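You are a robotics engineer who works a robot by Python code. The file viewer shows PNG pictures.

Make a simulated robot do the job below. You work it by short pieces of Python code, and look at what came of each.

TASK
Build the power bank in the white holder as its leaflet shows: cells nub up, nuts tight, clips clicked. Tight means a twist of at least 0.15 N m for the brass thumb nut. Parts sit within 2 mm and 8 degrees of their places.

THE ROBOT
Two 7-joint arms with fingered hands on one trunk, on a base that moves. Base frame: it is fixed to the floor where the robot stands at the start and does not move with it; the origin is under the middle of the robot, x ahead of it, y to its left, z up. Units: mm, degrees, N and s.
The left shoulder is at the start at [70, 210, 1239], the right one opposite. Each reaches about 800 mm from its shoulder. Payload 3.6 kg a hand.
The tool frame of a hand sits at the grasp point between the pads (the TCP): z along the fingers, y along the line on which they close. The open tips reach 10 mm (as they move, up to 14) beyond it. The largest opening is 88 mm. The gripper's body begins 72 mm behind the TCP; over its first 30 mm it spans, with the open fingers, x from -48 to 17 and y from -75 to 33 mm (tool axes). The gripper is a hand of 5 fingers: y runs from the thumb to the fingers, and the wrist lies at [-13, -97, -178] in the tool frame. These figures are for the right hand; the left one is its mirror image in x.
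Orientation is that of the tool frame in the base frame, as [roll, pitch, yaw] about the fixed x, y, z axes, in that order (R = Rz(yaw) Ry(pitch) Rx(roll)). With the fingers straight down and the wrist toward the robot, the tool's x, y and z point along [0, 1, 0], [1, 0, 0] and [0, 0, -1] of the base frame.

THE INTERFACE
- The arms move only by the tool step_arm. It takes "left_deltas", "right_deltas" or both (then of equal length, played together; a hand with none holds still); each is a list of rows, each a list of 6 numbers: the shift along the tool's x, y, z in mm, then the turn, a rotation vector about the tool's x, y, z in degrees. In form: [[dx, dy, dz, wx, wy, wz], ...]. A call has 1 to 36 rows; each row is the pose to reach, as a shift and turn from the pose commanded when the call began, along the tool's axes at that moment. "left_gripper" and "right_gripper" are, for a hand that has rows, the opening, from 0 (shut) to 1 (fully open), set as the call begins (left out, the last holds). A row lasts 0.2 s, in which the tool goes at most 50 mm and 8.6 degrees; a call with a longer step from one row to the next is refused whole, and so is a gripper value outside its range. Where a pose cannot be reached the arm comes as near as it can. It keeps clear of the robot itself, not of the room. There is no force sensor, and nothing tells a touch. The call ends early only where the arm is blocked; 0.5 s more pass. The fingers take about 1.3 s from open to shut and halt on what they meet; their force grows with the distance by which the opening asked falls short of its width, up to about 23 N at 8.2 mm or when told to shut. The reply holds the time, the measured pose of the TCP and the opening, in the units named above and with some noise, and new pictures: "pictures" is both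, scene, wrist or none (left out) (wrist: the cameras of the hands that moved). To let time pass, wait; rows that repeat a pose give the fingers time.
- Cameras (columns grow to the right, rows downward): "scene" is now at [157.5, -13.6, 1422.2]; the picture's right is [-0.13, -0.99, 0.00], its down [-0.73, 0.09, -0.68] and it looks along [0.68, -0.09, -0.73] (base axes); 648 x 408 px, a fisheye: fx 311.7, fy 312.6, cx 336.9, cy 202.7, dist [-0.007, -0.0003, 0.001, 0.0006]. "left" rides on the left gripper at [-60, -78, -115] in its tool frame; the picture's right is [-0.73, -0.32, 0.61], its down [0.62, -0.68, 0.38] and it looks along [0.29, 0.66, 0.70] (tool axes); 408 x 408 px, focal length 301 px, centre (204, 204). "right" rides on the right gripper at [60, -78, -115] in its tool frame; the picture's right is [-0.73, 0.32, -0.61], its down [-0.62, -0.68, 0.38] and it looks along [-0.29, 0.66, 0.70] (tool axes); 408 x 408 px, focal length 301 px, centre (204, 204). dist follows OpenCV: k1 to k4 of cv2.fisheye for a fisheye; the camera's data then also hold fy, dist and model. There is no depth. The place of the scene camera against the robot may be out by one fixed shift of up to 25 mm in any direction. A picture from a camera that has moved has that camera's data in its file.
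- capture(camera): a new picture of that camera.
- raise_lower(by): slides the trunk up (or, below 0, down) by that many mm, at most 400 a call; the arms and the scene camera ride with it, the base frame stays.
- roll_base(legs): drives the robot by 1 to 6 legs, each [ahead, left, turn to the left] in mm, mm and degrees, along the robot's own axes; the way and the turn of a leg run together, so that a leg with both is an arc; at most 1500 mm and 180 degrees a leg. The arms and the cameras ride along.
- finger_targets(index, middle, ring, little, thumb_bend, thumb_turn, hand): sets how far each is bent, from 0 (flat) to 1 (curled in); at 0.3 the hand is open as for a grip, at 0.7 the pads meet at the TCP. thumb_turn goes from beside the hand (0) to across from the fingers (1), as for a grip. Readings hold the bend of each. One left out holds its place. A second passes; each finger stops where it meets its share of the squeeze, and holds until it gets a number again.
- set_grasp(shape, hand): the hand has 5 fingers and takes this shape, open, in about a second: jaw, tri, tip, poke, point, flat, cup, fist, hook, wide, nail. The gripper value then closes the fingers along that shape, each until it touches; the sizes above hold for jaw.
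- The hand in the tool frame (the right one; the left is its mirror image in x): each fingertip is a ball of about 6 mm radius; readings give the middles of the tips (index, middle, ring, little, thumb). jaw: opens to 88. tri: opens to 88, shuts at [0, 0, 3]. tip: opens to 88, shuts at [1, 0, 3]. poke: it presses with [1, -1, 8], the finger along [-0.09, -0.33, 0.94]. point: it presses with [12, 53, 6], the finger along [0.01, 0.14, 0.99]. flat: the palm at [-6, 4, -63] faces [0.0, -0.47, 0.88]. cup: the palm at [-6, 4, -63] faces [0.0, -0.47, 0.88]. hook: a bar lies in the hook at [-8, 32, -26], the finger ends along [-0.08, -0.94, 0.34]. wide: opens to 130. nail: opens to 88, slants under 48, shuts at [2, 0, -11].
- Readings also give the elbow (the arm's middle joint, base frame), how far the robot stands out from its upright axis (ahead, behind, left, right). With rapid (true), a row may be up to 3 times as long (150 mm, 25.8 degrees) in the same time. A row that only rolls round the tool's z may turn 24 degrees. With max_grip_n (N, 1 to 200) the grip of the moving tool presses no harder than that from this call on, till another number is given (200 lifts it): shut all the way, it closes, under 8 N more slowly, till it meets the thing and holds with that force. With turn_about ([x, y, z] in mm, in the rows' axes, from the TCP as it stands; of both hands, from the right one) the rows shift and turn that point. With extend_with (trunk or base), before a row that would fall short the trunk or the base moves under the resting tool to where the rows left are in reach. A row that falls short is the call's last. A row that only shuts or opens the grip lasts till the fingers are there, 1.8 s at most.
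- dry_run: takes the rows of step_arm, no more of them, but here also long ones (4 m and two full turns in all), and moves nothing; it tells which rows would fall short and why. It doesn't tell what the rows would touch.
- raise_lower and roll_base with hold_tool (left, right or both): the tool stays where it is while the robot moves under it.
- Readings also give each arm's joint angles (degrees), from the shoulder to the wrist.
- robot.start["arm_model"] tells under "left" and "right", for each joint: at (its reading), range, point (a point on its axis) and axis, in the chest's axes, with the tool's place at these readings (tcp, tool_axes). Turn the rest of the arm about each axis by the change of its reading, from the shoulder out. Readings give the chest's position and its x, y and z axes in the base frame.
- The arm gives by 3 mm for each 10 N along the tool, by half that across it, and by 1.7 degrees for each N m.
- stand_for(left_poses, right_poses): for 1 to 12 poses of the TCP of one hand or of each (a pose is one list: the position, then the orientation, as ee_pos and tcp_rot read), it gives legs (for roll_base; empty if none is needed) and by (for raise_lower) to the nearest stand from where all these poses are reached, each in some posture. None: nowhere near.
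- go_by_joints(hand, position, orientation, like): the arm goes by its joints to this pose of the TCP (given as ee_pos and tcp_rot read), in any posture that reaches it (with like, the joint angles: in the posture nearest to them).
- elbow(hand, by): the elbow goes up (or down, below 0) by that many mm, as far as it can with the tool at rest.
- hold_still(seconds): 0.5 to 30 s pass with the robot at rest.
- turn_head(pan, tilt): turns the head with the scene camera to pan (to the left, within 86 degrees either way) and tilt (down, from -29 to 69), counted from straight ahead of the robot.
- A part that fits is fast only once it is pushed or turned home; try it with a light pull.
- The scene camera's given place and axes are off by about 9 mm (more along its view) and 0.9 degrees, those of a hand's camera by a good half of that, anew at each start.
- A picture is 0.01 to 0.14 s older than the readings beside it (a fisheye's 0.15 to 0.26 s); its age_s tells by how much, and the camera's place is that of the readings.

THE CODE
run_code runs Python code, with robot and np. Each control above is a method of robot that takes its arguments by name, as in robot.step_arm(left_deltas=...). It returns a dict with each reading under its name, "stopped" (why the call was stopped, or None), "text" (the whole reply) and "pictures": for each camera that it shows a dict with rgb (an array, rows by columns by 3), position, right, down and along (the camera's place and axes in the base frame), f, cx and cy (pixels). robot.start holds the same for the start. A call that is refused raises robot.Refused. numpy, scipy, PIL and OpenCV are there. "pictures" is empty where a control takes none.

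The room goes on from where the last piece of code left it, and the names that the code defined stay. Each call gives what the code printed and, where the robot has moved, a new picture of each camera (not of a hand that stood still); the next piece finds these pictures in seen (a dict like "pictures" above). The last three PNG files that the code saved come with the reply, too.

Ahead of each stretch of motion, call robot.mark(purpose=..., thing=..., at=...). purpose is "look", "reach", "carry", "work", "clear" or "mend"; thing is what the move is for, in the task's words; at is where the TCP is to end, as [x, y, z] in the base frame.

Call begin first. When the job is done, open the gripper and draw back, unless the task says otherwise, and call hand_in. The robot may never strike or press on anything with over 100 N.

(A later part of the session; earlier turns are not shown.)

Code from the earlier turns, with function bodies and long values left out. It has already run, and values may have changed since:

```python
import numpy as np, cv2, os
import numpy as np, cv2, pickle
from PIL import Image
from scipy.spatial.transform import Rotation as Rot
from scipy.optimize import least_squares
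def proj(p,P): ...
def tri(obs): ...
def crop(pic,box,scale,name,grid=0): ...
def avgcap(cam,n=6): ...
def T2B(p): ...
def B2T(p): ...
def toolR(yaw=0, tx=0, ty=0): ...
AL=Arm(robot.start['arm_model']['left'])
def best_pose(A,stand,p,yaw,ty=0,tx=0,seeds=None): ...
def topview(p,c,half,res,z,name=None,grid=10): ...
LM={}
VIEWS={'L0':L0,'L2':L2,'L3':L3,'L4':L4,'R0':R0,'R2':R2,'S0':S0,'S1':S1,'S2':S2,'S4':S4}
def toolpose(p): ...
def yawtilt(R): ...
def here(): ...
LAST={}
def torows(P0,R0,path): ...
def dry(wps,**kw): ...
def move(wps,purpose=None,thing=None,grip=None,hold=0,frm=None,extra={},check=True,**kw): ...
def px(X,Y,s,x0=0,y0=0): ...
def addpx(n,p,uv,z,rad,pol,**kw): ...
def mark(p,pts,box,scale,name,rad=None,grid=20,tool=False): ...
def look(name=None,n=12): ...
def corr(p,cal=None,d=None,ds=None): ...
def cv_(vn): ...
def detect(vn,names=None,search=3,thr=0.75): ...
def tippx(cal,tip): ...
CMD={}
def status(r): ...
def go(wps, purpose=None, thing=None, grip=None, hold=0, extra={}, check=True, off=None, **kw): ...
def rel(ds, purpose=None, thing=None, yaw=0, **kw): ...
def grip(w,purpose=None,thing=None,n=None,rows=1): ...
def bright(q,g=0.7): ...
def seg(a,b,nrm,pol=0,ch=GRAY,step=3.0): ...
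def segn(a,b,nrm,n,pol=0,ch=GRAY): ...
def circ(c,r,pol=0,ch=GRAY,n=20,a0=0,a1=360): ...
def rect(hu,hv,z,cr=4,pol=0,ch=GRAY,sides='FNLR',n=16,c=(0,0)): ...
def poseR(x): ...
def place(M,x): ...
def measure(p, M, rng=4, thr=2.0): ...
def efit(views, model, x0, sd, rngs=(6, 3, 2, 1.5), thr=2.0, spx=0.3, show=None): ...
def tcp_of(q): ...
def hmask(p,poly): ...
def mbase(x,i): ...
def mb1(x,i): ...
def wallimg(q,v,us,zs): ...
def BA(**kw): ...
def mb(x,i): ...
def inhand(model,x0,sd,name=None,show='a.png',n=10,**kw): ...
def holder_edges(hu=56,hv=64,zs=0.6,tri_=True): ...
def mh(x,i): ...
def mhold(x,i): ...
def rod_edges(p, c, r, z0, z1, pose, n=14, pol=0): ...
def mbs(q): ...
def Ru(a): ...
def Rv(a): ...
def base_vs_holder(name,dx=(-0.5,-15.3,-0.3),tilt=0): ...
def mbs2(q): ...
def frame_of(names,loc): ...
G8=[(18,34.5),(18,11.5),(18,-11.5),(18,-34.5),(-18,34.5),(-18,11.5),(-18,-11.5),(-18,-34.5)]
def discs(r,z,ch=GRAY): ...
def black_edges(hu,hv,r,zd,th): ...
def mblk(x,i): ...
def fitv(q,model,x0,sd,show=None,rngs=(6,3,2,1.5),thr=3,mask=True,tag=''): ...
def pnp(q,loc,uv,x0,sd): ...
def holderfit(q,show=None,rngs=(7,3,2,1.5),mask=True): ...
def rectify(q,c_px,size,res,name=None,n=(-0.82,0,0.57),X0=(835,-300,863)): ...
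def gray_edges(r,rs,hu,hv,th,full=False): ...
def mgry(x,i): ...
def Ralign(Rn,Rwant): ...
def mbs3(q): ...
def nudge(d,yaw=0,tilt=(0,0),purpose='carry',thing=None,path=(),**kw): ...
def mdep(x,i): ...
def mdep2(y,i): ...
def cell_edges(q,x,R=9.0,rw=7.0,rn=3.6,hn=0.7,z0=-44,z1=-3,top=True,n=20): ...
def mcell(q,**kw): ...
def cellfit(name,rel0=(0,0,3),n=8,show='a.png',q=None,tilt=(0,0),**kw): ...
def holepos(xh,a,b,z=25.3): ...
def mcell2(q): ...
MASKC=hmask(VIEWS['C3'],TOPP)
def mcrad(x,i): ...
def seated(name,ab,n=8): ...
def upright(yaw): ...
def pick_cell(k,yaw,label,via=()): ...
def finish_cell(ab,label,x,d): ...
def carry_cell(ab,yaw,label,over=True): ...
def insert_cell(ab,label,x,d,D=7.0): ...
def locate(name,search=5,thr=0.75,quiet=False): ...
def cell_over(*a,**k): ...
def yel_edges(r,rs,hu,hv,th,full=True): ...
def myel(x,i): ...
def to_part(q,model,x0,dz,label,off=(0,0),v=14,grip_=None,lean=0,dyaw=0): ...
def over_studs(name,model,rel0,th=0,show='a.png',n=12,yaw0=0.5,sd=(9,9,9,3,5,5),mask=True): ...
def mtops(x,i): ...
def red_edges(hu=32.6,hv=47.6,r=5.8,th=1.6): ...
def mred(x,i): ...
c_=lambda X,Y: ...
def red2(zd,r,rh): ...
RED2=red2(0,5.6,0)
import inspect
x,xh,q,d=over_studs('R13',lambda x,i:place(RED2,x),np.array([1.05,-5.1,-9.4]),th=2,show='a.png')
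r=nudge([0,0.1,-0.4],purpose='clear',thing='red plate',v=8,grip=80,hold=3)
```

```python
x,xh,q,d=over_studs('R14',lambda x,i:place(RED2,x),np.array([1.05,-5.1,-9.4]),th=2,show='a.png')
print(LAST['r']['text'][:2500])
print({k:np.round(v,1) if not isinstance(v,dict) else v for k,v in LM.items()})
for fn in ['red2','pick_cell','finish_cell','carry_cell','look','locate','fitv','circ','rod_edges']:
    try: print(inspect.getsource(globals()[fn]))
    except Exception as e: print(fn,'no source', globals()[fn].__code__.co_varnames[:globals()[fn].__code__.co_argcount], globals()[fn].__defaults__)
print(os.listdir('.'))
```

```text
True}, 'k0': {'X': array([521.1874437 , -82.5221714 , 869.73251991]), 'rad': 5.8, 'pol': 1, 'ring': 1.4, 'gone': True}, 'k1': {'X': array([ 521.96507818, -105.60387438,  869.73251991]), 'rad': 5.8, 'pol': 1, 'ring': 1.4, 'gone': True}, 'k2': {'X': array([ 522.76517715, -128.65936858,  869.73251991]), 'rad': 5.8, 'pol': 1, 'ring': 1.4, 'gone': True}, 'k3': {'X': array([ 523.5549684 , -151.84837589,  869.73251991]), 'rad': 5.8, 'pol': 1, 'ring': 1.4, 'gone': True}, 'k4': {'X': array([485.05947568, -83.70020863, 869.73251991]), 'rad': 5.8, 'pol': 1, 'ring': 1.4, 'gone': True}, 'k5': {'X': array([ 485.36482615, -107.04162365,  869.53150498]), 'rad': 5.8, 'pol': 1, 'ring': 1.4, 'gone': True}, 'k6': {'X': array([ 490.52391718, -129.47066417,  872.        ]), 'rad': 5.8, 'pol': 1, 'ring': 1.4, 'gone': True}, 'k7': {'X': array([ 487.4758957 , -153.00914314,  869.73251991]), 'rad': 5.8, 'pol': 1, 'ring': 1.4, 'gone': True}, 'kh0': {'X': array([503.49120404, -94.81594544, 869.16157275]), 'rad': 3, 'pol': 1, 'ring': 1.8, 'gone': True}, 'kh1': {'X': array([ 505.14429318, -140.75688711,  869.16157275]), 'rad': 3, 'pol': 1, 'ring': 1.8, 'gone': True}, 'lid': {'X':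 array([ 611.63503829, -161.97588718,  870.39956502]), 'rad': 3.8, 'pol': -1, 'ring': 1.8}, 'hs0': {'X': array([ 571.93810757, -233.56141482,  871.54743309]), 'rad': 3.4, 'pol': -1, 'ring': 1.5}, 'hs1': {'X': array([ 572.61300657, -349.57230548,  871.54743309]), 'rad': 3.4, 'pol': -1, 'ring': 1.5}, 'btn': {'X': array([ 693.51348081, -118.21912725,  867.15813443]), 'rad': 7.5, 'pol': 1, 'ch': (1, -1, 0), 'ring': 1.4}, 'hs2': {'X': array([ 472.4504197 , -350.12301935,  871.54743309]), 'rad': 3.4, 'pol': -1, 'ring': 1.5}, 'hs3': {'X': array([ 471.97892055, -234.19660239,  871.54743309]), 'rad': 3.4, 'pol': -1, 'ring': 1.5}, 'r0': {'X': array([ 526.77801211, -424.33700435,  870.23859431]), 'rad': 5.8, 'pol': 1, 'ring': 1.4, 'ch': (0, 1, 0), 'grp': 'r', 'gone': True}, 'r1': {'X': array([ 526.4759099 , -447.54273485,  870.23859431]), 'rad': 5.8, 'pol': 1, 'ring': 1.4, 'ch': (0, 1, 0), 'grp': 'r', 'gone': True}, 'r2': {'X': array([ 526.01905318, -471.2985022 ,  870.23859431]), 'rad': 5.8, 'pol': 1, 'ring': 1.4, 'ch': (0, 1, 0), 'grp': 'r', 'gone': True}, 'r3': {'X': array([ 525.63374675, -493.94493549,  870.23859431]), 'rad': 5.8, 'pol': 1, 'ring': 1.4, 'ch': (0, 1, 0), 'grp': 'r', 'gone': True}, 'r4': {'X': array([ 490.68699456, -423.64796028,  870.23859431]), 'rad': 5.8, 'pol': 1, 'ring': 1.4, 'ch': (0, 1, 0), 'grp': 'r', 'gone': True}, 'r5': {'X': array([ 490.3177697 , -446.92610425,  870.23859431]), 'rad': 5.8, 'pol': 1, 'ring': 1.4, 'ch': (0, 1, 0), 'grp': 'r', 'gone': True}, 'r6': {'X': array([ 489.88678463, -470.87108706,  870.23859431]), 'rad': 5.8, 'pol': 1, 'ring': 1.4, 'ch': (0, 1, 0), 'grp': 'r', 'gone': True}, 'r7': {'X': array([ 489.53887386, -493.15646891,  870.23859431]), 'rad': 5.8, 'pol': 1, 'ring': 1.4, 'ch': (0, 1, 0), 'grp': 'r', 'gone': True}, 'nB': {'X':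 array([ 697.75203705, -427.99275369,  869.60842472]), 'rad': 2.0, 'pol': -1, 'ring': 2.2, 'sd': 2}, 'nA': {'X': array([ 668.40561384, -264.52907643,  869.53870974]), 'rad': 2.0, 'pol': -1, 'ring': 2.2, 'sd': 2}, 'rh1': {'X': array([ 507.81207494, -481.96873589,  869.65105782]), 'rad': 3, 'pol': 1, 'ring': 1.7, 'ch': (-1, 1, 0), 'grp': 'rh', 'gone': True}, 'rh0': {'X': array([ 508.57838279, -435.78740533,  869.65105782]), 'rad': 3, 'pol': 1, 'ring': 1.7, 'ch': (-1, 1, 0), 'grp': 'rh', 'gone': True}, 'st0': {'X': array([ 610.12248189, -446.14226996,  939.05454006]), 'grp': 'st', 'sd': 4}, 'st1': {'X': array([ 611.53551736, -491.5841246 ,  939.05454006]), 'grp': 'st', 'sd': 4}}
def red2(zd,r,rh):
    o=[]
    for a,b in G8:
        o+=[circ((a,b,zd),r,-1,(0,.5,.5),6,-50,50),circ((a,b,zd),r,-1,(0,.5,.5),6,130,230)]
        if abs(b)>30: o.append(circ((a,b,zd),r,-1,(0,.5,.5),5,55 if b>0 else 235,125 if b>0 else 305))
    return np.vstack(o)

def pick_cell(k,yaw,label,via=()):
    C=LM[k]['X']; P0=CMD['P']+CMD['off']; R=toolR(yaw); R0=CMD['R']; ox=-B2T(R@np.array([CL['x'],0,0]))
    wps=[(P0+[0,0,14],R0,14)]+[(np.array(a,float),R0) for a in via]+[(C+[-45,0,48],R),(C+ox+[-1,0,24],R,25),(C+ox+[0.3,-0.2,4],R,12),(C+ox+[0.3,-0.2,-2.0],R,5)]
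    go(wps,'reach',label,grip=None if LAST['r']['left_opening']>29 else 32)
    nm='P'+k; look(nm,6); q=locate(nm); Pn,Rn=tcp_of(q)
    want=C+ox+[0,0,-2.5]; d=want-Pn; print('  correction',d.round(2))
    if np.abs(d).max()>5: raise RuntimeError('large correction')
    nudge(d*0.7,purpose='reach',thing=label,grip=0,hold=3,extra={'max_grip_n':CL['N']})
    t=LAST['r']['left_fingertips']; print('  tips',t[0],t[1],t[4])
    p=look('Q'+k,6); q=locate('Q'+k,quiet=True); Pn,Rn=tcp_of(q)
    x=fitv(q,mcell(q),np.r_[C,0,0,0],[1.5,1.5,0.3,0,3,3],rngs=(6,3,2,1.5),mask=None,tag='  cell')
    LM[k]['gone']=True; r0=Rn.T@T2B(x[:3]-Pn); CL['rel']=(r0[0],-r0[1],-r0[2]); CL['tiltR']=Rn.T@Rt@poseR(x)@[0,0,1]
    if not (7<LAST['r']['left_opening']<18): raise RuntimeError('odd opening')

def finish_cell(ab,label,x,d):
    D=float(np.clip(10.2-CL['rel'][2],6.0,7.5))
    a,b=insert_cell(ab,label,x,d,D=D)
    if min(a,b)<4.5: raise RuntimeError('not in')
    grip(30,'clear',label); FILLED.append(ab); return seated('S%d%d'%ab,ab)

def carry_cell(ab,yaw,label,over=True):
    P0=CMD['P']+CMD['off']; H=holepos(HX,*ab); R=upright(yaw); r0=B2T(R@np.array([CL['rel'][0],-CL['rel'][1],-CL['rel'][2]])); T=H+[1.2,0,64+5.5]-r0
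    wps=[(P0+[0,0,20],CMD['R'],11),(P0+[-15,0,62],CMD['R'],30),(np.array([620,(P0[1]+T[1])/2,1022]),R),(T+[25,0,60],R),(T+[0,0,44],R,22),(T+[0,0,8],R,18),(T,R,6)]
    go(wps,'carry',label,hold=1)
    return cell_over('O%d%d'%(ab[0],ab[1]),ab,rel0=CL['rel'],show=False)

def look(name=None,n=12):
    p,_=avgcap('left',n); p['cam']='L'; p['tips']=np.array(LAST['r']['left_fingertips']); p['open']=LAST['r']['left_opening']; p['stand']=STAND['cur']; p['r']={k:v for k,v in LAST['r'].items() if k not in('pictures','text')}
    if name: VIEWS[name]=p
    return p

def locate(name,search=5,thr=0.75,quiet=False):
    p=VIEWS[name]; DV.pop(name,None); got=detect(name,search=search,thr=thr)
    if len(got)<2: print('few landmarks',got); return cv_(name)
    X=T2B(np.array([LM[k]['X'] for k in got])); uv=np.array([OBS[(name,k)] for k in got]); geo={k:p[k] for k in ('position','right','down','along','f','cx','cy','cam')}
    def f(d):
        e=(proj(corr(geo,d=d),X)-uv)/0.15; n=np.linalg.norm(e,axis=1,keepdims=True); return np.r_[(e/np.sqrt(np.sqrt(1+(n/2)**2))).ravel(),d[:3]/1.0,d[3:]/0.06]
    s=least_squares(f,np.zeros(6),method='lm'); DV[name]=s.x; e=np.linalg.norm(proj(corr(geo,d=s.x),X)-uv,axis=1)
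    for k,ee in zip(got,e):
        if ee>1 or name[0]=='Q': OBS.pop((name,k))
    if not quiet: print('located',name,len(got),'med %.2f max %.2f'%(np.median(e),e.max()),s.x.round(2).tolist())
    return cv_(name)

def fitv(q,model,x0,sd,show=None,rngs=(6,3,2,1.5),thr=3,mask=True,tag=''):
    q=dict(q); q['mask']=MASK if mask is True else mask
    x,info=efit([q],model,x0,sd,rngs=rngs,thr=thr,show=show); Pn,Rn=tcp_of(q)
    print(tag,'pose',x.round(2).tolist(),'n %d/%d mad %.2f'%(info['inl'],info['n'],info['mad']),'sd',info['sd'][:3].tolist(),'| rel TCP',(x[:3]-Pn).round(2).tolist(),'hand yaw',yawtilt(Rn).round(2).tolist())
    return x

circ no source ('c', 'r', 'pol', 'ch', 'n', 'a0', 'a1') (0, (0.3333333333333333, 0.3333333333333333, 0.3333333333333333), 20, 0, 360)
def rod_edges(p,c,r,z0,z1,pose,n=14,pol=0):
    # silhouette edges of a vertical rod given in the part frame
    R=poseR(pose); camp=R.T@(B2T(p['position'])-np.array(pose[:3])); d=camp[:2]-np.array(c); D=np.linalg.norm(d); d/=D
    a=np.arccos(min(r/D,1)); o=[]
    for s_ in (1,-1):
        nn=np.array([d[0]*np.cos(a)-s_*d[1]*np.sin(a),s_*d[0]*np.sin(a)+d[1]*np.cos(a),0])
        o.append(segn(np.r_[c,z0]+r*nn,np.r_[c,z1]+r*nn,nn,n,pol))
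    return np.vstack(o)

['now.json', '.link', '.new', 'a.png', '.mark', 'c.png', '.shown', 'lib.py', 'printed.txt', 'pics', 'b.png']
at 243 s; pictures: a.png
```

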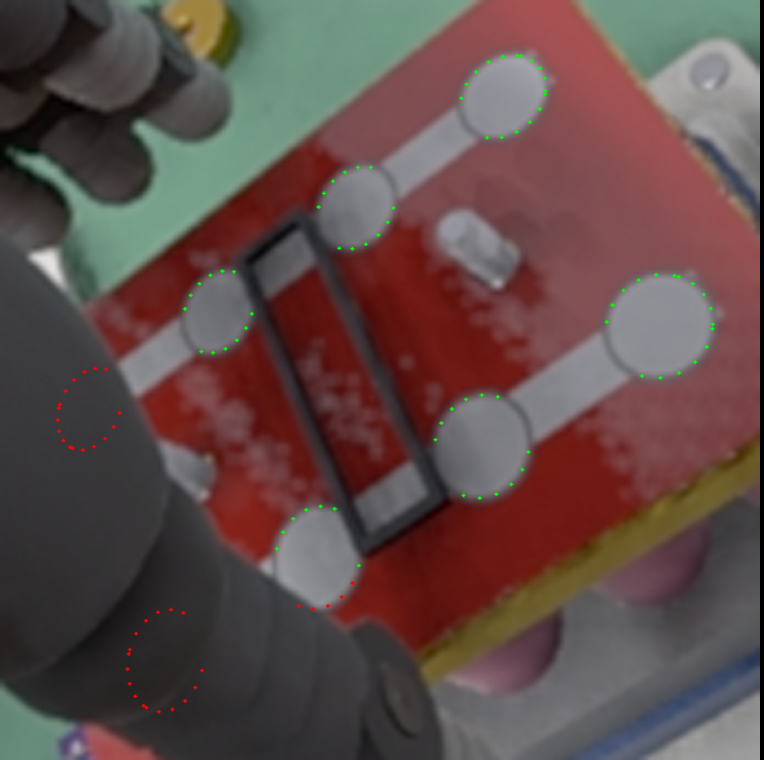

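```python
x,xh,q,d=over_studs('R14',lambda x,i:place(RED2,x),np.array([1.05,-5.1,-9.4]),th=2,show=None,n=0)
print(LAST['r']['text'][:1800])
print(G8, RED2[:2])
XR=x.copy(); XRrel=(x[:3]-xh[:3])
topview(q,(x[0],x[1]),(42,60),0.12,x[2],'a.png',10)
print({k:LM[k]['X'].round(1).tolist() for k in LM if not LM[k].get('gone')})
crop(q,(255,35,335,90),12,'b.png') if False else None
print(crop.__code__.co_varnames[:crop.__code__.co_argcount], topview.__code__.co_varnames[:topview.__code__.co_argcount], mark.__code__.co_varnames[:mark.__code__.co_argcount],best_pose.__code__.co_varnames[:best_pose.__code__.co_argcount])
```

```text
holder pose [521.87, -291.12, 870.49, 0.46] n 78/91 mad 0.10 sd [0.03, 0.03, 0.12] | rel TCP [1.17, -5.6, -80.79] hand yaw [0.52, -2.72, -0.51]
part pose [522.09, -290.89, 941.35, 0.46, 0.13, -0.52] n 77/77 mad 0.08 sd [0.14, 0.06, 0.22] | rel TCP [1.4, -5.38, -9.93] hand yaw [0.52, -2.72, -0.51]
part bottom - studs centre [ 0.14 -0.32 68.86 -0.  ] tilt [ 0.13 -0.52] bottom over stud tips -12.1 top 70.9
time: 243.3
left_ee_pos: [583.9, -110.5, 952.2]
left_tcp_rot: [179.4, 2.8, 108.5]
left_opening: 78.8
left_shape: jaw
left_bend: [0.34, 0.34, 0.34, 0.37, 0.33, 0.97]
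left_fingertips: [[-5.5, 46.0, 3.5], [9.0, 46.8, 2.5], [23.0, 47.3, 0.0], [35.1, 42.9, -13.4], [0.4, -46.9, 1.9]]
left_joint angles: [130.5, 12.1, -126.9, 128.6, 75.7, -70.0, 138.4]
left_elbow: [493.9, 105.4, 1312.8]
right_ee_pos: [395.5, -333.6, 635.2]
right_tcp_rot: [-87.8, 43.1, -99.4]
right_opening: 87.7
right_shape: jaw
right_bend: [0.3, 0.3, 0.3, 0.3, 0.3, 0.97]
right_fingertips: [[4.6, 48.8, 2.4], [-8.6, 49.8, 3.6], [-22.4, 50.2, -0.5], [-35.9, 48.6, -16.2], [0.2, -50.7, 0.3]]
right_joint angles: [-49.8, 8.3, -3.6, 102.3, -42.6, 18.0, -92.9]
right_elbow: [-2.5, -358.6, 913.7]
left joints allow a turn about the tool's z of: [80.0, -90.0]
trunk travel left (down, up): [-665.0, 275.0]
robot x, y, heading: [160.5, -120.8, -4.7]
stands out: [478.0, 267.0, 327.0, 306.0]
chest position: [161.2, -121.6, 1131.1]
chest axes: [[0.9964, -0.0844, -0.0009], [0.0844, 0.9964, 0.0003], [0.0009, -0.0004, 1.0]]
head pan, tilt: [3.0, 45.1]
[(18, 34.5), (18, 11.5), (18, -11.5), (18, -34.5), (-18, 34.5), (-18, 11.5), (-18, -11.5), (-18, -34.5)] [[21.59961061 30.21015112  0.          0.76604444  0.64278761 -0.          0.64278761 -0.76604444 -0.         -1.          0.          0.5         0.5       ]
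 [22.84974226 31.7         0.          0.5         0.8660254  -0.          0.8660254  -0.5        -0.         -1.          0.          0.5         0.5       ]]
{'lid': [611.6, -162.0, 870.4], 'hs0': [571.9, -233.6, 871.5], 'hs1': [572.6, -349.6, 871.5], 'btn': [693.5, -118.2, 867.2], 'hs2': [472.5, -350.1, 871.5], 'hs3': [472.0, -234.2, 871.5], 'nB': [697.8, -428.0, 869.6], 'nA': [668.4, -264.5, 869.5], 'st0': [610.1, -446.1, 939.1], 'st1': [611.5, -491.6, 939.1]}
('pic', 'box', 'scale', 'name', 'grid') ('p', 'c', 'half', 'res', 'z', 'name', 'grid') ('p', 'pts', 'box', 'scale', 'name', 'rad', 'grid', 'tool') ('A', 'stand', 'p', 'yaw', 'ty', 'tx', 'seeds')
at 243 s; pictures: a.png
```

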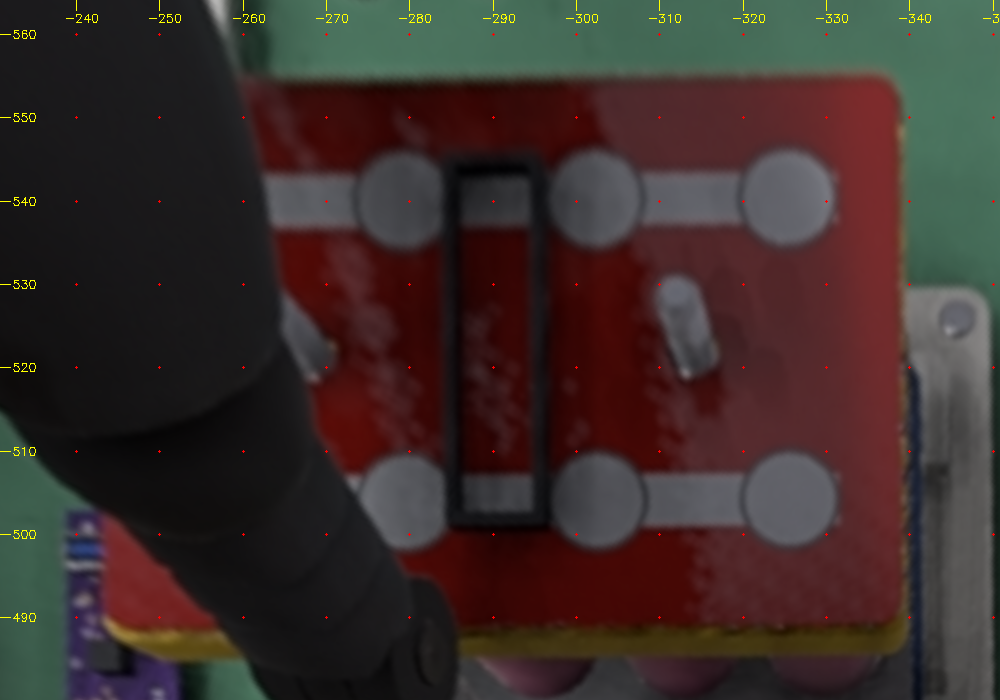

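```python
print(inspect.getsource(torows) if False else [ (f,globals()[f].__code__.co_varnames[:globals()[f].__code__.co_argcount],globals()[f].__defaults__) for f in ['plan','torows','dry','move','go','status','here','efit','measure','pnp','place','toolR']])
for vv in (-268,-314):
    for yaw in (75,60,45,30,0,-45,-90,-120,-135,-150,-165,-180):
        try:
            m=best_pose(AL,(118,-165,23,1129),np.array([522,vv,955.]),yaw,0)
            print(vv,yaw,np.round(m[0],1),np.round(m[1],0) if m[1] is not None else None, np.round(m[2]) if len(m)>2 and m[2] is not None else '')
        except Exception as e: print(vv,yaw,e)
print(robot.start['arm_model']['left'])
```

```text
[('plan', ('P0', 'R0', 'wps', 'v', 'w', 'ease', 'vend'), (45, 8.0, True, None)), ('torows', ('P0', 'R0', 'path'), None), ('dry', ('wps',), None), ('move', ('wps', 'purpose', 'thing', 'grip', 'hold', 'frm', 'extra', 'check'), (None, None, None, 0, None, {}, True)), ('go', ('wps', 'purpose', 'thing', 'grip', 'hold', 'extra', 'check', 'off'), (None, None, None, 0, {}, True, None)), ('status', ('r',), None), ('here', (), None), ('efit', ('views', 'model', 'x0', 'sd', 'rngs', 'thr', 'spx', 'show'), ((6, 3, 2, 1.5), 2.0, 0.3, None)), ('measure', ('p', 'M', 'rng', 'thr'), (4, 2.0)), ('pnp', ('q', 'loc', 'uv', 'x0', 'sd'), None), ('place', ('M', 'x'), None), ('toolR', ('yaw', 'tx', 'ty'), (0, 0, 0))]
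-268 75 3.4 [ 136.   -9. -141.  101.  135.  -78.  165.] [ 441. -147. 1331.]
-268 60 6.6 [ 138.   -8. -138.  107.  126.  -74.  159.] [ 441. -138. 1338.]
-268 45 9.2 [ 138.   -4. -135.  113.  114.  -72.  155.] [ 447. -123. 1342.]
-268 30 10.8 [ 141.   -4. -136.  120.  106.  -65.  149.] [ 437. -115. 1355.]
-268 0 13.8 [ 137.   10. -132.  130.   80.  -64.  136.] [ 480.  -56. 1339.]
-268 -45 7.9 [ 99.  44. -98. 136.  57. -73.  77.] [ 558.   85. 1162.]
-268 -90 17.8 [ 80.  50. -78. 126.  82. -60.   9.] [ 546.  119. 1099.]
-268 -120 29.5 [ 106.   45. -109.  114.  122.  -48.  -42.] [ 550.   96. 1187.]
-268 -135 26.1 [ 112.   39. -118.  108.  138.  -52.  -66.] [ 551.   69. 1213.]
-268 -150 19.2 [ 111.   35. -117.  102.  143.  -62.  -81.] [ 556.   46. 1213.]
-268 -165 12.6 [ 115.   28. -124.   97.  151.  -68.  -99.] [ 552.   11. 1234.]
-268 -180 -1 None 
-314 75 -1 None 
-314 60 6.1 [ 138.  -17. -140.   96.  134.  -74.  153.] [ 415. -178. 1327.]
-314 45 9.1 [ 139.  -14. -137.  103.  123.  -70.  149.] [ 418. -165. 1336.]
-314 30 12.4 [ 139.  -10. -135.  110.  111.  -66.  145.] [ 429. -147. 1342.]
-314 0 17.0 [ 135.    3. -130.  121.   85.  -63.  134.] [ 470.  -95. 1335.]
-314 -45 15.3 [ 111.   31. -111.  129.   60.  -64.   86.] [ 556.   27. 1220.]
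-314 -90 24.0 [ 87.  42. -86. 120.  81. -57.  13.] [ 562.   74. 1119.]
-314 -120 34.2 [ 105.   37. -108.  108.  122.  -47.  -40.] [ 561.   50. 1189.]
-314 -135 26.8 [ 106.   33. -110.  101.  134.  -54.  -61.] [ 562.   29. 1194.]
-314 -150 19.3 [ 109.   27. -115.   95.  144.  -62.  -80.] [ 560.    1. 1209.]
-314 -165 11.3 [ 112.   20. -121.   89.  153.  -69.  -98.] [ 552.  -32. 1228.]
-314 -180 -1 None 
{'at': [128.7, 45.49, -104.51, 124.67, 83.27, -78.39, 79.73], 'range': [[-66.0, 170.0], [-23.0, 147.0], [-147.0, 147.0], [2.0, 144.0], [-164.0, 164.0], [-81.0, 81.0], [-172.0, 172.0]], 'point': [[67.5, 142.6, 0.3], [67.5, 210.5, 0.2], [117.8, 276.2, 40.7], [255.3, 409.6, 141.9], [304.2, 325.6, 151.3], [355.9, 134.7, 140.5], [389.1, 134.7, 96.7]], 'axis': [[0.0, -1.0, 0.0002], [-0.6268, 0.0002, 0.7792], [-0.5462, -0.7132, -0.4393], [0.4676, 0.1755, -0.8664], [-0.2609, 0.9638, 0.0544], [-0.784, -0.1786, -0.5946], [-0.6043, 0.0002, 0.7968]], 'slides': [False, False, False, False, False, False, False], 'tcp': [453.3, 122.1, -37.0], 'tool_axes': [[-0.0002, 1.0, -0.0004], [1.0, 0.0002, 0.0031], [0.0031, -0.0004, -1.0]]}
at 243 s; pictures: none, as the robot has not moved
```

```python
for k,p in VIEWS.items():
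    if p.get('r',{}).get('left_shape')=='tri' and k[0] in 'PQ': print(k,p['open'],p['tips'][[0,1,4]].tolist())
P0=CMD['P']+CMD['off']; R0=CMD['R']; N=np.array([667.5,-263.5,869.6])
go([(P0+[0,0,26],R0,20),(np.array([600,-275,985.]),toolR(-15)),(N+[-8,3,62],toolR(-28),30),(N+[-2,0,38],toolR(-30),14)],'reach','brass thumb nut',hold=1)
r=robot.set_grasp(shape='tri',hand='left'); status(r)
p=look('N0',12); q=locate('N0')
mark(q,[N],None,2,'a.png') if False else None
Image.fromarray(np.clip(p['rgb'],0,255).astype(np.uint8)).resize((816,816),Image.BICUBIC).save('a.png')
topview(q,(N[0],N[1]),(30,30),0.07,869.6,'b.png',5)
```

```text
Pc1 29.5 [[-7.7, 20.6, 4.3], [6.8, 20.9, 3.9], [0.1, -22.3, 2.9]]
Qc1 10.3 [[-6.7, 6.0, 3.5], [6.9, 11.2, 2.9], [0.3, -13.1, 2.1]]
Pc2 30.3 [[-6.7, 20.8, 2.8], [8.1, 21.0, 2.8], [-0.2, -22.5, 2.2]]
Qc2 13.9 [[-6.2, 12.9, 2.8], [7.0, 10.0, 3.6], [-0.7, -13.2, 1.7]]
Pc3 31.0 [[-6.5, 20.7, 3.8], [7.0, 21.0, 3.4], [-0.5, -21.1, 2.0]]
Qc3 11.9 [[-7.9, 9.3, 4.1], [7.2, 9.6, 3.4], [-0.4, -14.3, 1.8]]
Pc4 30.6 [[-7.1, 19.9, 2.8], [7.4, 21.0, 3.0], [-0.2, -19.7, 1.9]]
Qc4 12.2 [[-7.2, 11.0, 3.9], [6.8, 11.0, 2.9], [-0.3, -14.8, 1.9]]
Pc5 29.7 [[-6.6, 21.5, 3.6], [7.4, 20.6, 2.9], [-0.5, -20.8, 1.7]]
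Qc5 12.3 [[-7.0, 11.6, 3.4], [8.1, 11.7, 4.0], [-0.5, -12.9, 1.2]]
Pc6 30.1 [[-7.4, 22.1, 3.6], [7.1, 22.2, 4.5], [0.4, -23.3, 3.1]]
Qc6 13.1 [[-7.0, 10.7, 3.2], [7.6, 10.5, 2.8], [0.1, -15.2, 1.4]]
Pc7 30.2 [[-6.9, 21.9, 2.7], [7.2, 21.3, 3.1], [-0.4, -21.8, 2.0]]
Qc7 11.0 [[-8.3, 11.6, 3.9], [8.1, 11.1, 3.4], [-0.1, -12.9, 2.3]]
t=245.6 TCP [665.0, -262.7, 906.0] yaw/tilt [-30.02, -0.12, -0.32]  err [-1.0, 1.6, -3.6] rot [-0.26, -0.22, -0.02] open 78.9 q [112, 37, -125, 111, 57, -51, 83] 
t=246.5 TCP [665.0, -262.7, 906.1] yaw/tilt [-29.98, -0.13, -0.38]  err [-1.0, 1.6, -3.5] rot [-0.3, -0.27, 0.02] open 80.2 q [112, 37, -125, 111, 57, -51, 83] 
few landmarks ['nA']
at 248 s; pictures: scene, left, a.png, b.png
```

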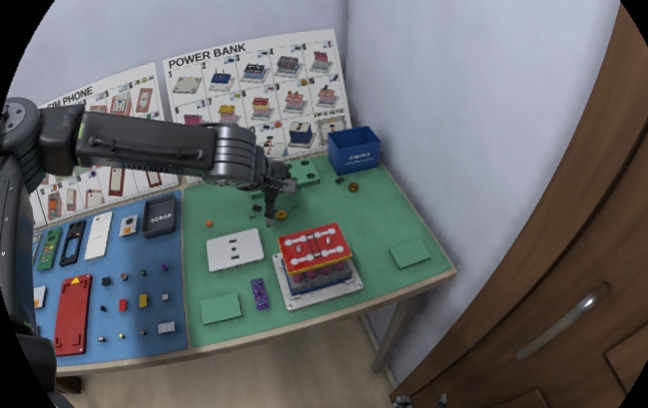

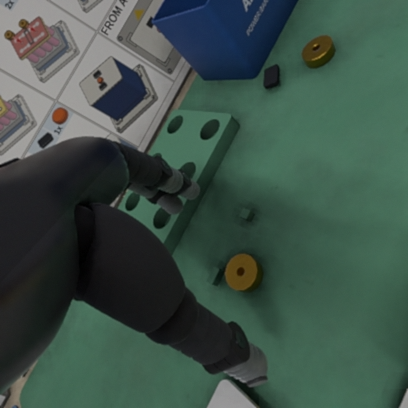

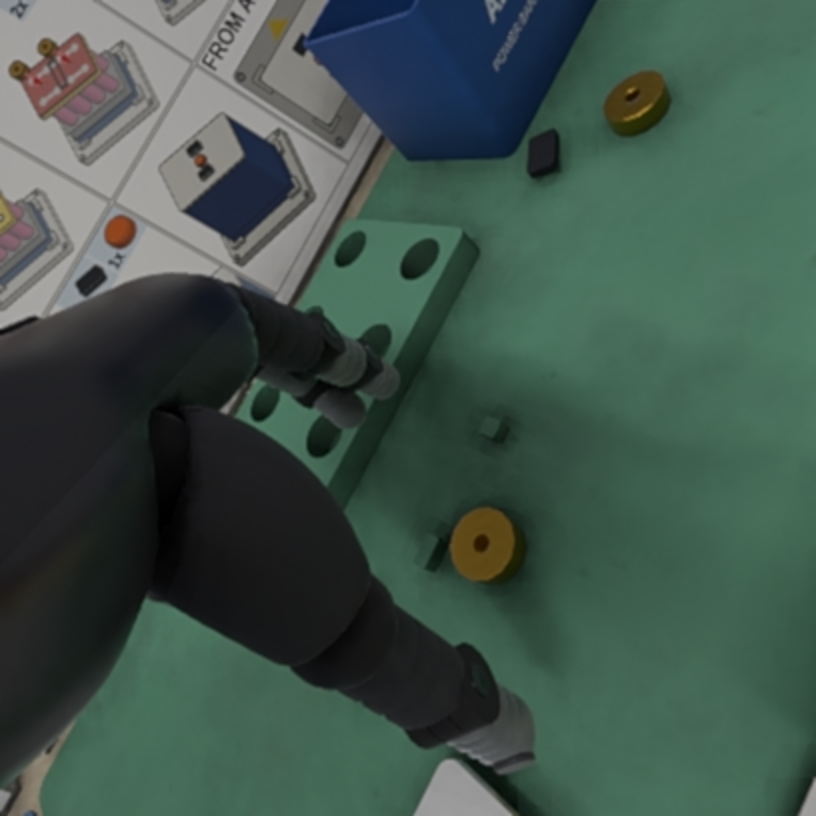

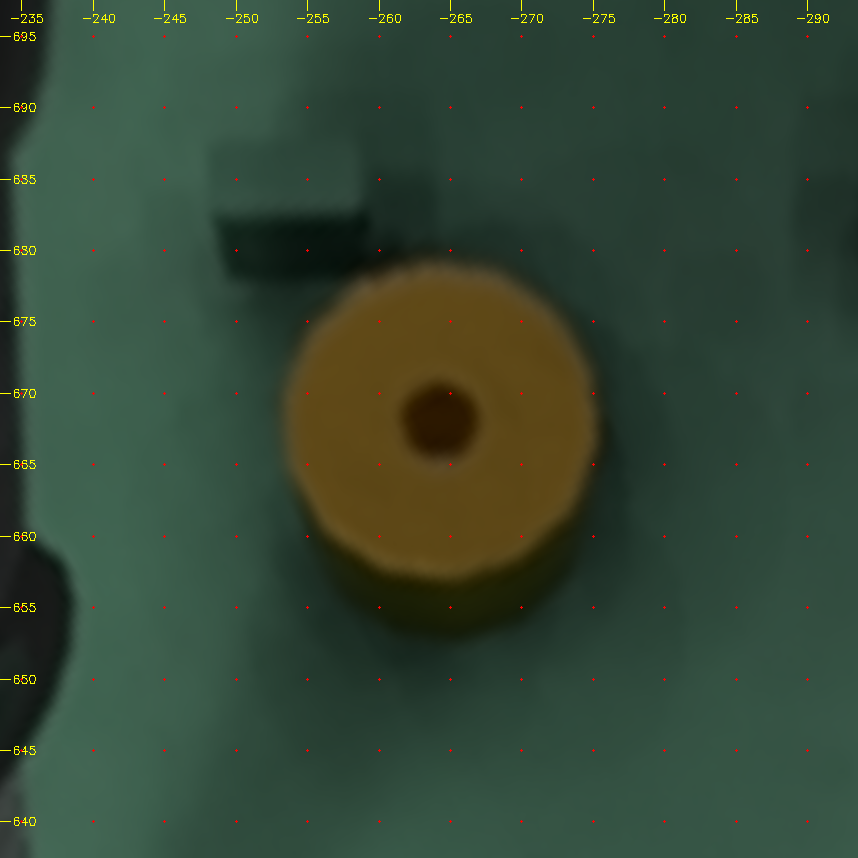

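```python
NUT=np.vstack([circ((0,0,0),11.0,-1,(1,0,0),36,0,350),circ((0,0,0),2.65,1,(1,0,0),12,0,330)])
mnut=lambda x,i:place(NUT,x)
x=fitv(q,mnut,np.r_[668,-264.2,869.6,0,0,0],[3,3,2,0,0,0],show='a.png',tag='nut')
x=fitv(q,mnut,np.r_[668,-264.2,869.6,0,0,0],[3,3,0,0,0,0],tag='nut')
Pn,Rn=tcp_of(q); R=toolR(-45); Rg=Ralign(Rn,R); ox=-B2T(R@np.array([-0.2,0,0]))
d=x[:3]+ox+[0,0,3.6]-Pn; P0=CMD['P']+CMD['off']; print(d)
go([(P0+d*[1,1,0.45],Rg),(P0+d+[0,0,5],Rg,10),(P0+d,Rg,4)],'reach','brass thumb nut',grip=33,v=10,hold=1)
p=look('N1',12); q=corr(p); NA=x.copy()
x=fitv(q,mnut,NA,[3,3,2,0,0,0],show='b.png',mask=MASKC,tag='nut')
x=fitv(q,mnut,NA,[3,3,0,0,0,0],mask=MASKC,tag='nut'); print(p['tips'])
```

```text
nut pose [668.36, -264.24, 869.17, 0.0, 0.0, 0.0] n 48/48 mad 0.08 sd [0.31, 0.05, 0.47] | rel TCP [3.33, -1.57, -36.92] hand yaw [-29.98, -0.13, -0.38]
nut pose [668.07, -264.28, 869.6, 0.0, 0.0, 0.0] n 48/48 mad 0.08 sd [0.04, 0.04, 0.0] | rel TCP [3.04, -1.6, -36.49] hand yaw [-29.98, -0.13, -0.38]
[  3.17987792  -1.45843942 -32.88936378]
t=252.2 TCP [669.3, -264.3, 874.4] yaw/tilt [-45.09, 0.01, -0.09]  err [0.1, 1.4, -2.3] rot [-0.42, -0.25, -0.08] open 31.9 q [105, 40, -124, 107, 58, -40, 64] 
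nut pose [668.07, -264.28, 869.6, 0.0, 0.0, 0.0] n 0/0 mad nan sd [3.0, 3.0, 2.0] | rel TCP [-1.23, 0.07, -4.83] hand yaw [-45.09, 0.01, -0.09]
nut pose [668.07, -264.28, 869.6, 0.0, 0.0, 0.0] n 0/0 mad nan sd [3.0, 3.0, 0.0] | rel TCP [-1.23, 0.07, -4.83] hand yaw [-45.09, 0.01, -0.09]
[[ -6.8  22.    4.3]
 [  8.   22.1   3.3]
 [ 20.3  -6.6 -45.5]
 [ 30.2  -7.5 -51.8]
 [ -0.1 -22.7   3.2]]
at 252 s; pictures: scene, left, a.png, b.png
```

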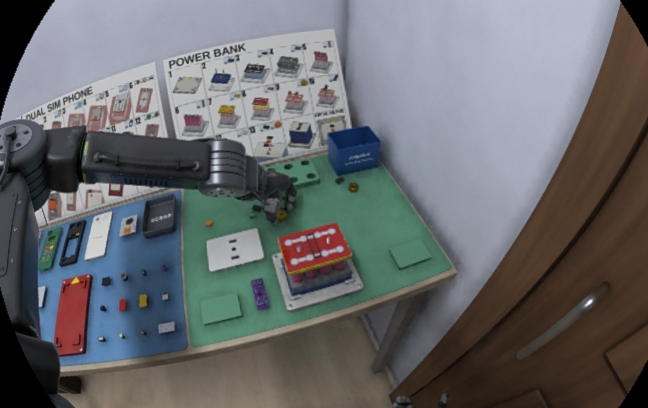

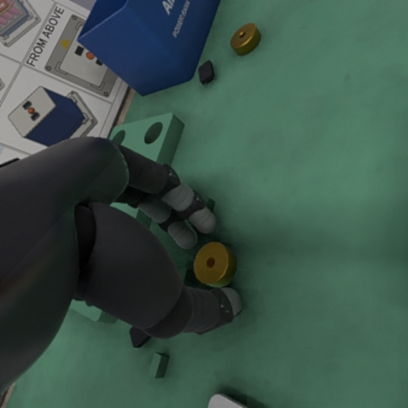

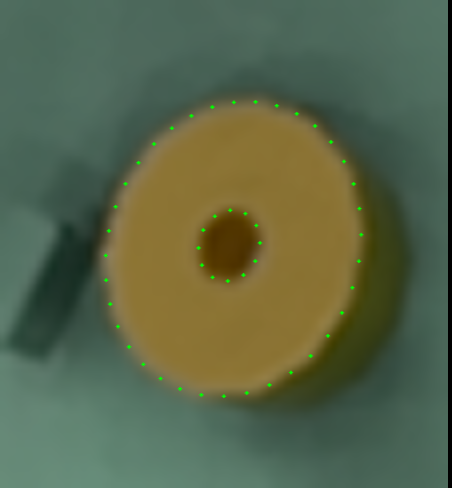

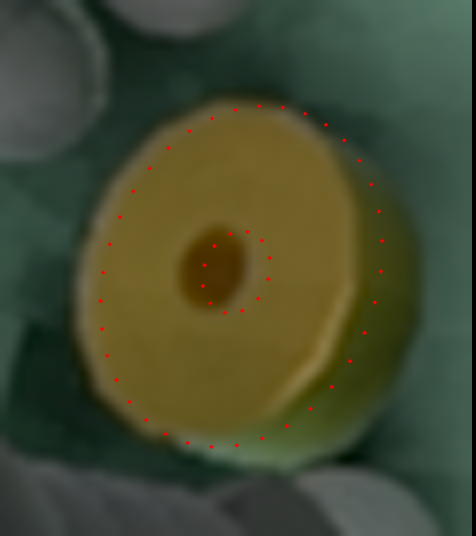

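```python
def nutm(q,a0=-115,a1=115):
    def m(x,i):
        dd=np.array(x[:2])-B2T(q['position'])[:2]; a=np.degrees(np.arctan2(dd[1],dd[0]))-x[3]
        return place(np.vstack([circ((0,0,0),11.0,-1,(1,0,0),26,a+a0,a+a1),circ((0,0,0),2.65,1,(1,0,0),12,0,330),circ((0,0,0),11.0,-1,(1,0,0),8,a+165,a+235)]),x)
    return m
x=fitv(q,nutm(q),NA,[3,3,2,0,0,0],show='b.png',mask=None,tag='nut')
x=fitv(q,nutm(q),NA,[3,3,0,0,0,0],mask=None,tag='nut')
Pn,Rn=tcp_of(q); print(Rn.T@T2B(x[:3]-Pn))
# two-view consistency
q0=cv_('N0'); print(tri([q0,q],[proj(q0,T2B(NA[None,:3]))[0],proj(q,T2B(x[None,:3]))[0]]) if False else '')
```

```text
nut pose [669.08, -264.04, 870.72, 0.0, 0.0, 0.0] n 45/46 mad 0.11 sd [0.32, 0.07, 0.38] | rel TCP [-0.23, 0.3, -3.71] hand yaw [-45.09, 0.01, -0.09]
nut pose [670.02, -264.2, 869.6, 0.0, 0.0, 0.0] n 44/46 mad 0.17 sd [0.05, 0.04, 0.0] | rel TCP [0.71, 0.15, -4.83] hand yaw [-45.09, 0.01, -0.09]
[0.61236547 0.39031156 4.83043675]
at 252 s; pictures: b.png
```

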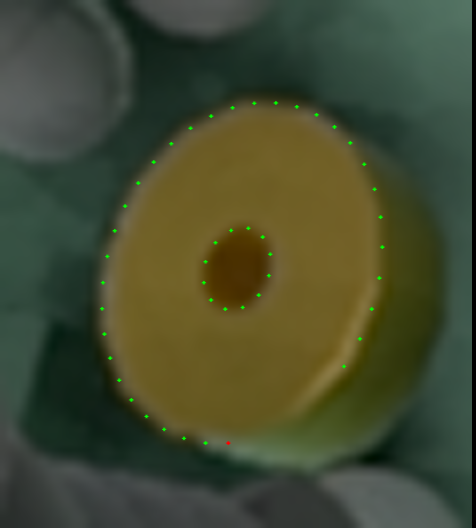

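```python
nudge([-0.1,0.2,-1.1],purpose='reach',thing='brass thumb nut',grip=0,hold=3,extra={'max_grip_n':9})
p=look('N2',12); q=corr(p); print(p['tips'][[0,1,4]].tolist())
x=fitv(q,nutm(q),np.r_[tcp_of(q)[0]+[0,0,-3],0,0,0],[3,3,2,0,3,3],show='a.png',mask=None,tag='nut')
```

```text
t=253.7 TCP [669.2, -264.7, 873.9] yaw/tilt [-45.08, 0.0, -0.08]  err [0.1, 0.9, -1.7] rot [-0.42, -0.24, -0.07] open 13.8 q [105, 40, -124, 107, 57, -40, 64] 
[[-8.0, 11.5, 3.9], [6.2, 13.3, 3.4], [-0.2, -15.0, 2.2]]
nut pose [669.9, -263.96, 870.22, 0.0, 0.59, 0.47] n 29/31 mad 0.12 sd [0.84, 0.16, 1.02] | rel TCP [0.73, 0.74, -3.69] hand yaw [-45.08, 0.0, -0.08]
at 254 s; pictures: scene, left, a.png
```

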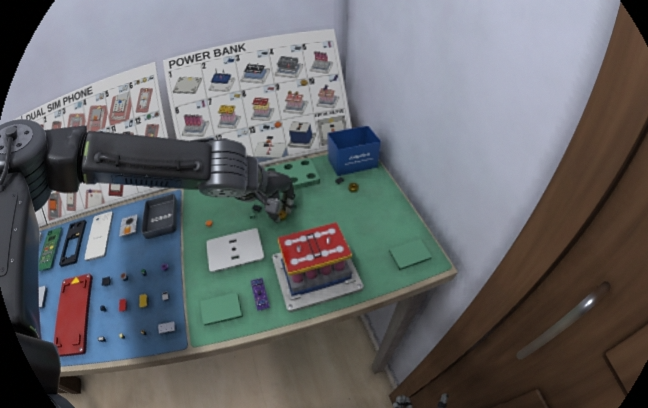

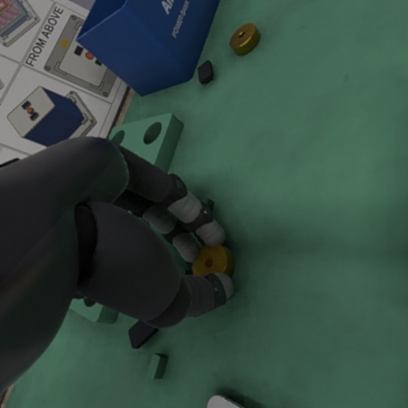

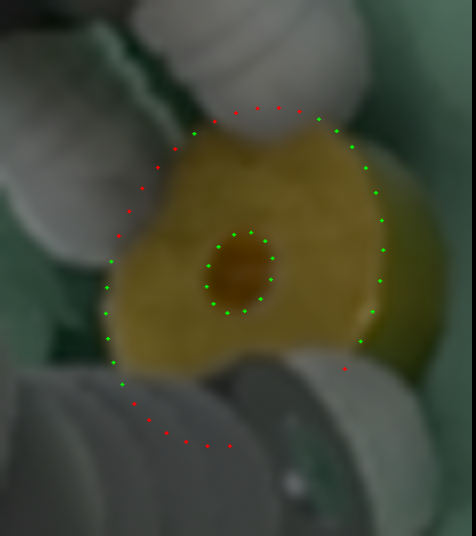

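```python
nudge([0,0,16],purpose='carry',thing='brass thumb nut',v=6)
p=look('N3',12); q=corr(p); print(p['tips'][[0,1,4]].tolist())
x=fitv(q,nutm(q),np.r_[tcp_of(q)[0]+[0,0,-3.5],0,0,0],[3,3,2,0,3,3],show='a.png',mask=None,tag='nut')
Pn,Rn=tcp_of(q); print(Rn.T@T2B(x[:3]-Pn))
```

```text
t=254.9 TCP [668.6, -265.9, 888.8] yaw/tilt [-45.1, 0.03, -0.02]  err [-0.5, -0.3, -2.9] rot [-0.35, -0.21, -0.08] open 11.0 q [107, 40, -124, 108, 60, -41, 63] 
[[-6.7, 7.8, 3.3], [7.1, 10.3, 1.8], [0.4, -11.5, 1.5]]
nut pose [668.84, -267.9, 885.61, 0.0, -2.23, -1.58] n 5/10 mad 0.74 sd [1.32, 0.3, 1.62] | rel TCP [0.25, -2.0, -3.14] hand yaw [-45.1, 0.03, -0.02]
[-1.2361493   1.59562648  3.14289674]
at 255 s; pictures: scene, left, a.png
```

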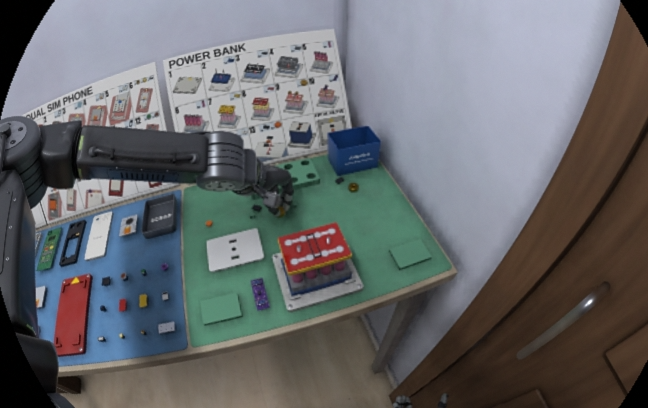

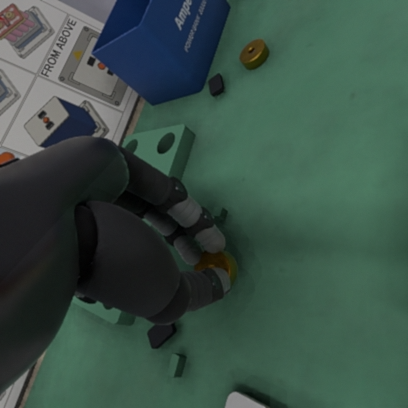

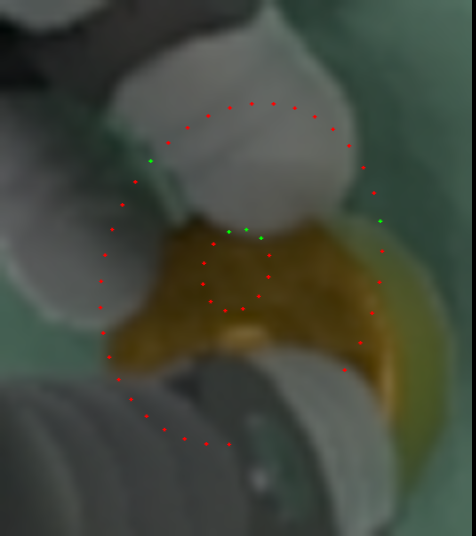

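```python
def big(p,box,sc,g=1.8):
    im=np.clip(np.asarray(p['rgb'],float)[box[1]:box[3],box[0]:box[2]]*g,0,255).astype(np.uint8)
    return cv2.resize(im,None,fx=sc,fy=sc,interpolation=cv2.INTER_CUBIC)
box=(165,200,265,310)
Image.fromarray(np.hstack([big(VIEWS[n],box,5) for n in ('N1','N2','N3')])).save('a.png')
S=avgcap('scene',8)[0]; Image.fromarray(big(S,(250,170,320,240),10,1.3)).save('b.png')
```

```text
at 255 s; pictures: a.png, b.png
```

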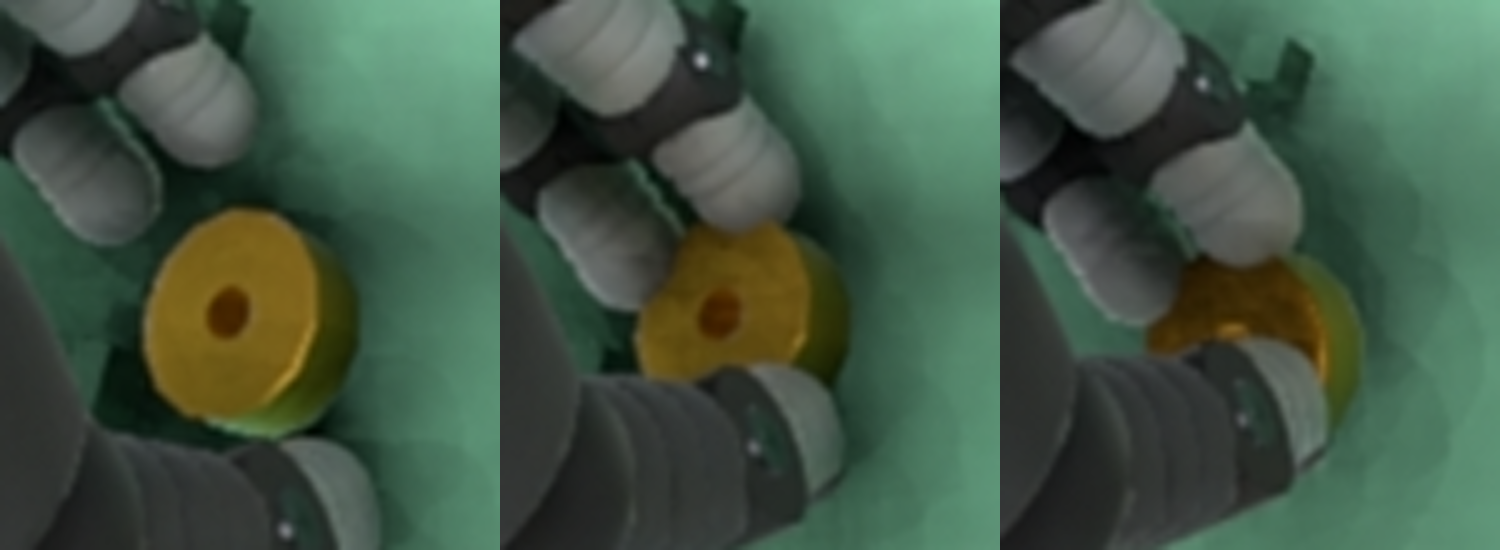

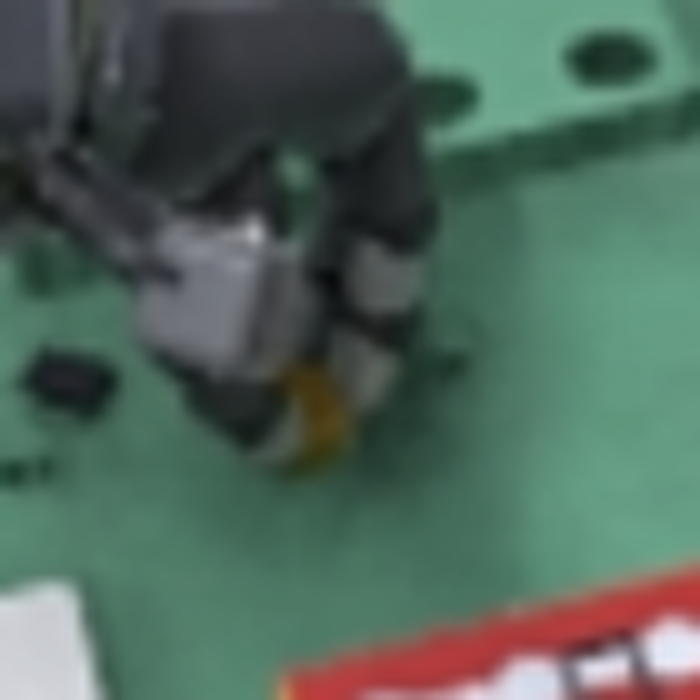

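```python
q=cv_('N3'); Pn,Rn=tcp_of(q)
def circfit(q,groups,x0,sd):
    # groups: list of (radius, z, pixel list); pose in the TOOL frame: x,y,z of top centre, rx, ry
    Pn,Rn=tcp_of(q); a=np.radians(np.arange(0,360,1.0))
    def f(x):
        Rm=Rot.from_rotvec(np.radians([x[3],x[4],0])).as_matrix(); e=[]
        for r_,z_,uv in groups:
            L=np.c_[r_*np.cos(a),r_*np.sin(a),np.full_like(a,z_)]@Rm.T+x[:3]; U=proj(q,T2B(Pn)+L@Rn.T)
            for w in uv:
                dd=np.linalg.norm(U-w,axis=1); i=dd.argmin(); t=U[(i+1)%360]-U[i-1]; t/=np.linalg.norm(t); e.append(np.cross(t,w-U[i])/0.4)
        return np.r_[e,(x-x0)/sd]
    s=least_squares(f,x0); return s.x,np.abs(s.fun).max(),np.sqrt(np.diag(np.linalg.inv(s.jac.T@s.jac)))
cvt=lambda L:[np.array([165+(a-1000+0.5)/5-0.5,200+(b+0.5)/5-0.5]) for a,b in L]
G=[(11,0,cvt([(1285,262),(1310,290),(1322,320),(1327,360),(1148,338),(1190,260)])),(2.65,0,cvt([(1233,324),(1218,332),(1250,332)])),(11,7,cvt([(1335,275),(1355,310),(1363,345),(1355,390),(1335,428)]))]
for t0 in (-20,0,20): print(circfit(q,G,np.array([0,0,5,t0,0.]),np.array([2,3,3,30,10.])))
```

```text
(array([  2.30266954,  -2.85882718,   6.2660052 , -13.94008733,  -6.16099459]), np.float64(1.1513347689598987), array([0.42062875, 0.60192978, 0.99652556, 2.10820097, 1.40036256]))
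(array([  2.29640743,  -2.86649603,   6.2485418 , -13.83075722,  -6.12262261]), np.float64(1.1482037139386922), array([0.42096148, 0.60226853, 0.99734755, 2.10954756, 1.40115987]))
(array([  2.2898279 ,  -2.87450751,   6.23027429, -13.72141463,  -6.08453394]), np.float64(1.144913948842011), array([0.42351859, 0.60677573, 1.00532494, 2.1329004 , 1.4008991 ]))
at 255 s; pictures: none, as the robot has not moved
```

```python
nudge([0,0,-10.8],purpose='mend',thing='brass thumb nut',v=7)
P0=CMD['P']+CMD['off']; R0=CMD['R']
go([(P0+[0,0,-1],R0,0.5),(P0+[0,0,14],R0,8)],'mend','brass thumb nut',grip=34)
r=robot.set_grasp(shape='nail',hand='left'); status(r); print(r['left_fingertips'])
grip(32,'mend','brass thumb nut'); print(LAST['r']['left_fingertips'],LAST['r']['left_bend'])
p=look('N4',12); q=corr(p)
x=fitv(q,nutm(q),NA,[5,5,2,0,0,0],show='b.png',mask=None,tag='nut',rngs=(10,6,3,2,1.5))
Image.fromarray(big(p,(120,140,300,340),4)).save('a.png')
```

```text
t=255.9 TCP [667.5, -264.3, 880.4] yaw/tilt [-45.13, -0.01, -0.01]  err [-1.6, 1.3, -0.4] rot [-0.38, -0.18, -0.11] open 11.1 q [106, 40, -124, 107, 58, -40, 64] 
t=258.2 TCP [668.4, -267.0, 892.1] yaw/tilt [-45.08, -0.02, -0.13]  err [-0.7, -1.4, -2.7] rot [-0.47, -0.26, -0.07] open 33.2 q [108, 40, -124, 108, 61, -41, 63] 
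t=259.1 TCP [668.7, -266.7, 892.3] yaw/tilt [-45.08, -0.0, -0.1]  err [-0.4, -1.1, -2.5] rot [-0.43, -0.25, -0.06] open 74.8 q [108, 40, -124, 108, 61, -41, 63] 
[[-1.1, 49.9, 1.9], [7.8, -3.0, -38.3], [20.4, -5.5, -47.5], [29.8, -7.1, -52.0], [-0.8, -48.8, 1.6]]
t=261.1 TCP [668.6, -266.6, 892.2] yaw/tilt [-45.08, -0.01, -0.09]  err [-0.4, -1.1, -2.6] rot [-0.43, -0.24, -0.06] open 32.4 q [108, 40, -124, 108, 61, -41, 63] 
   tips [-0.3, 21.7, -10.8] [0.4, -23.2, -12.1] bend [0.65, 0.93, 0.95, 0.96, 0.44, 1.0]
[[-0.3, 21.7, -10.8], [7.7, -3.5, -40.1], [20.4, -5.5, -47.5], [31.4, -6.2, -51.9], [0.4, -23.2, -12.1]] [0.65, 0.93, 0.95, 0.96, 0.44, 1.0]
nut pose [669.99, -265.1, 869.95, 0.0, 0.0, 0.0] n 39/41 mad 0.09 sd [0.39, 0.09, 0.54] | rel TCP [1.34, 1.55, -22.26] hand yaw [-45.08, -0.01, -0.09]
at 261 s; pictures: scene, left, b.png, a.png
```

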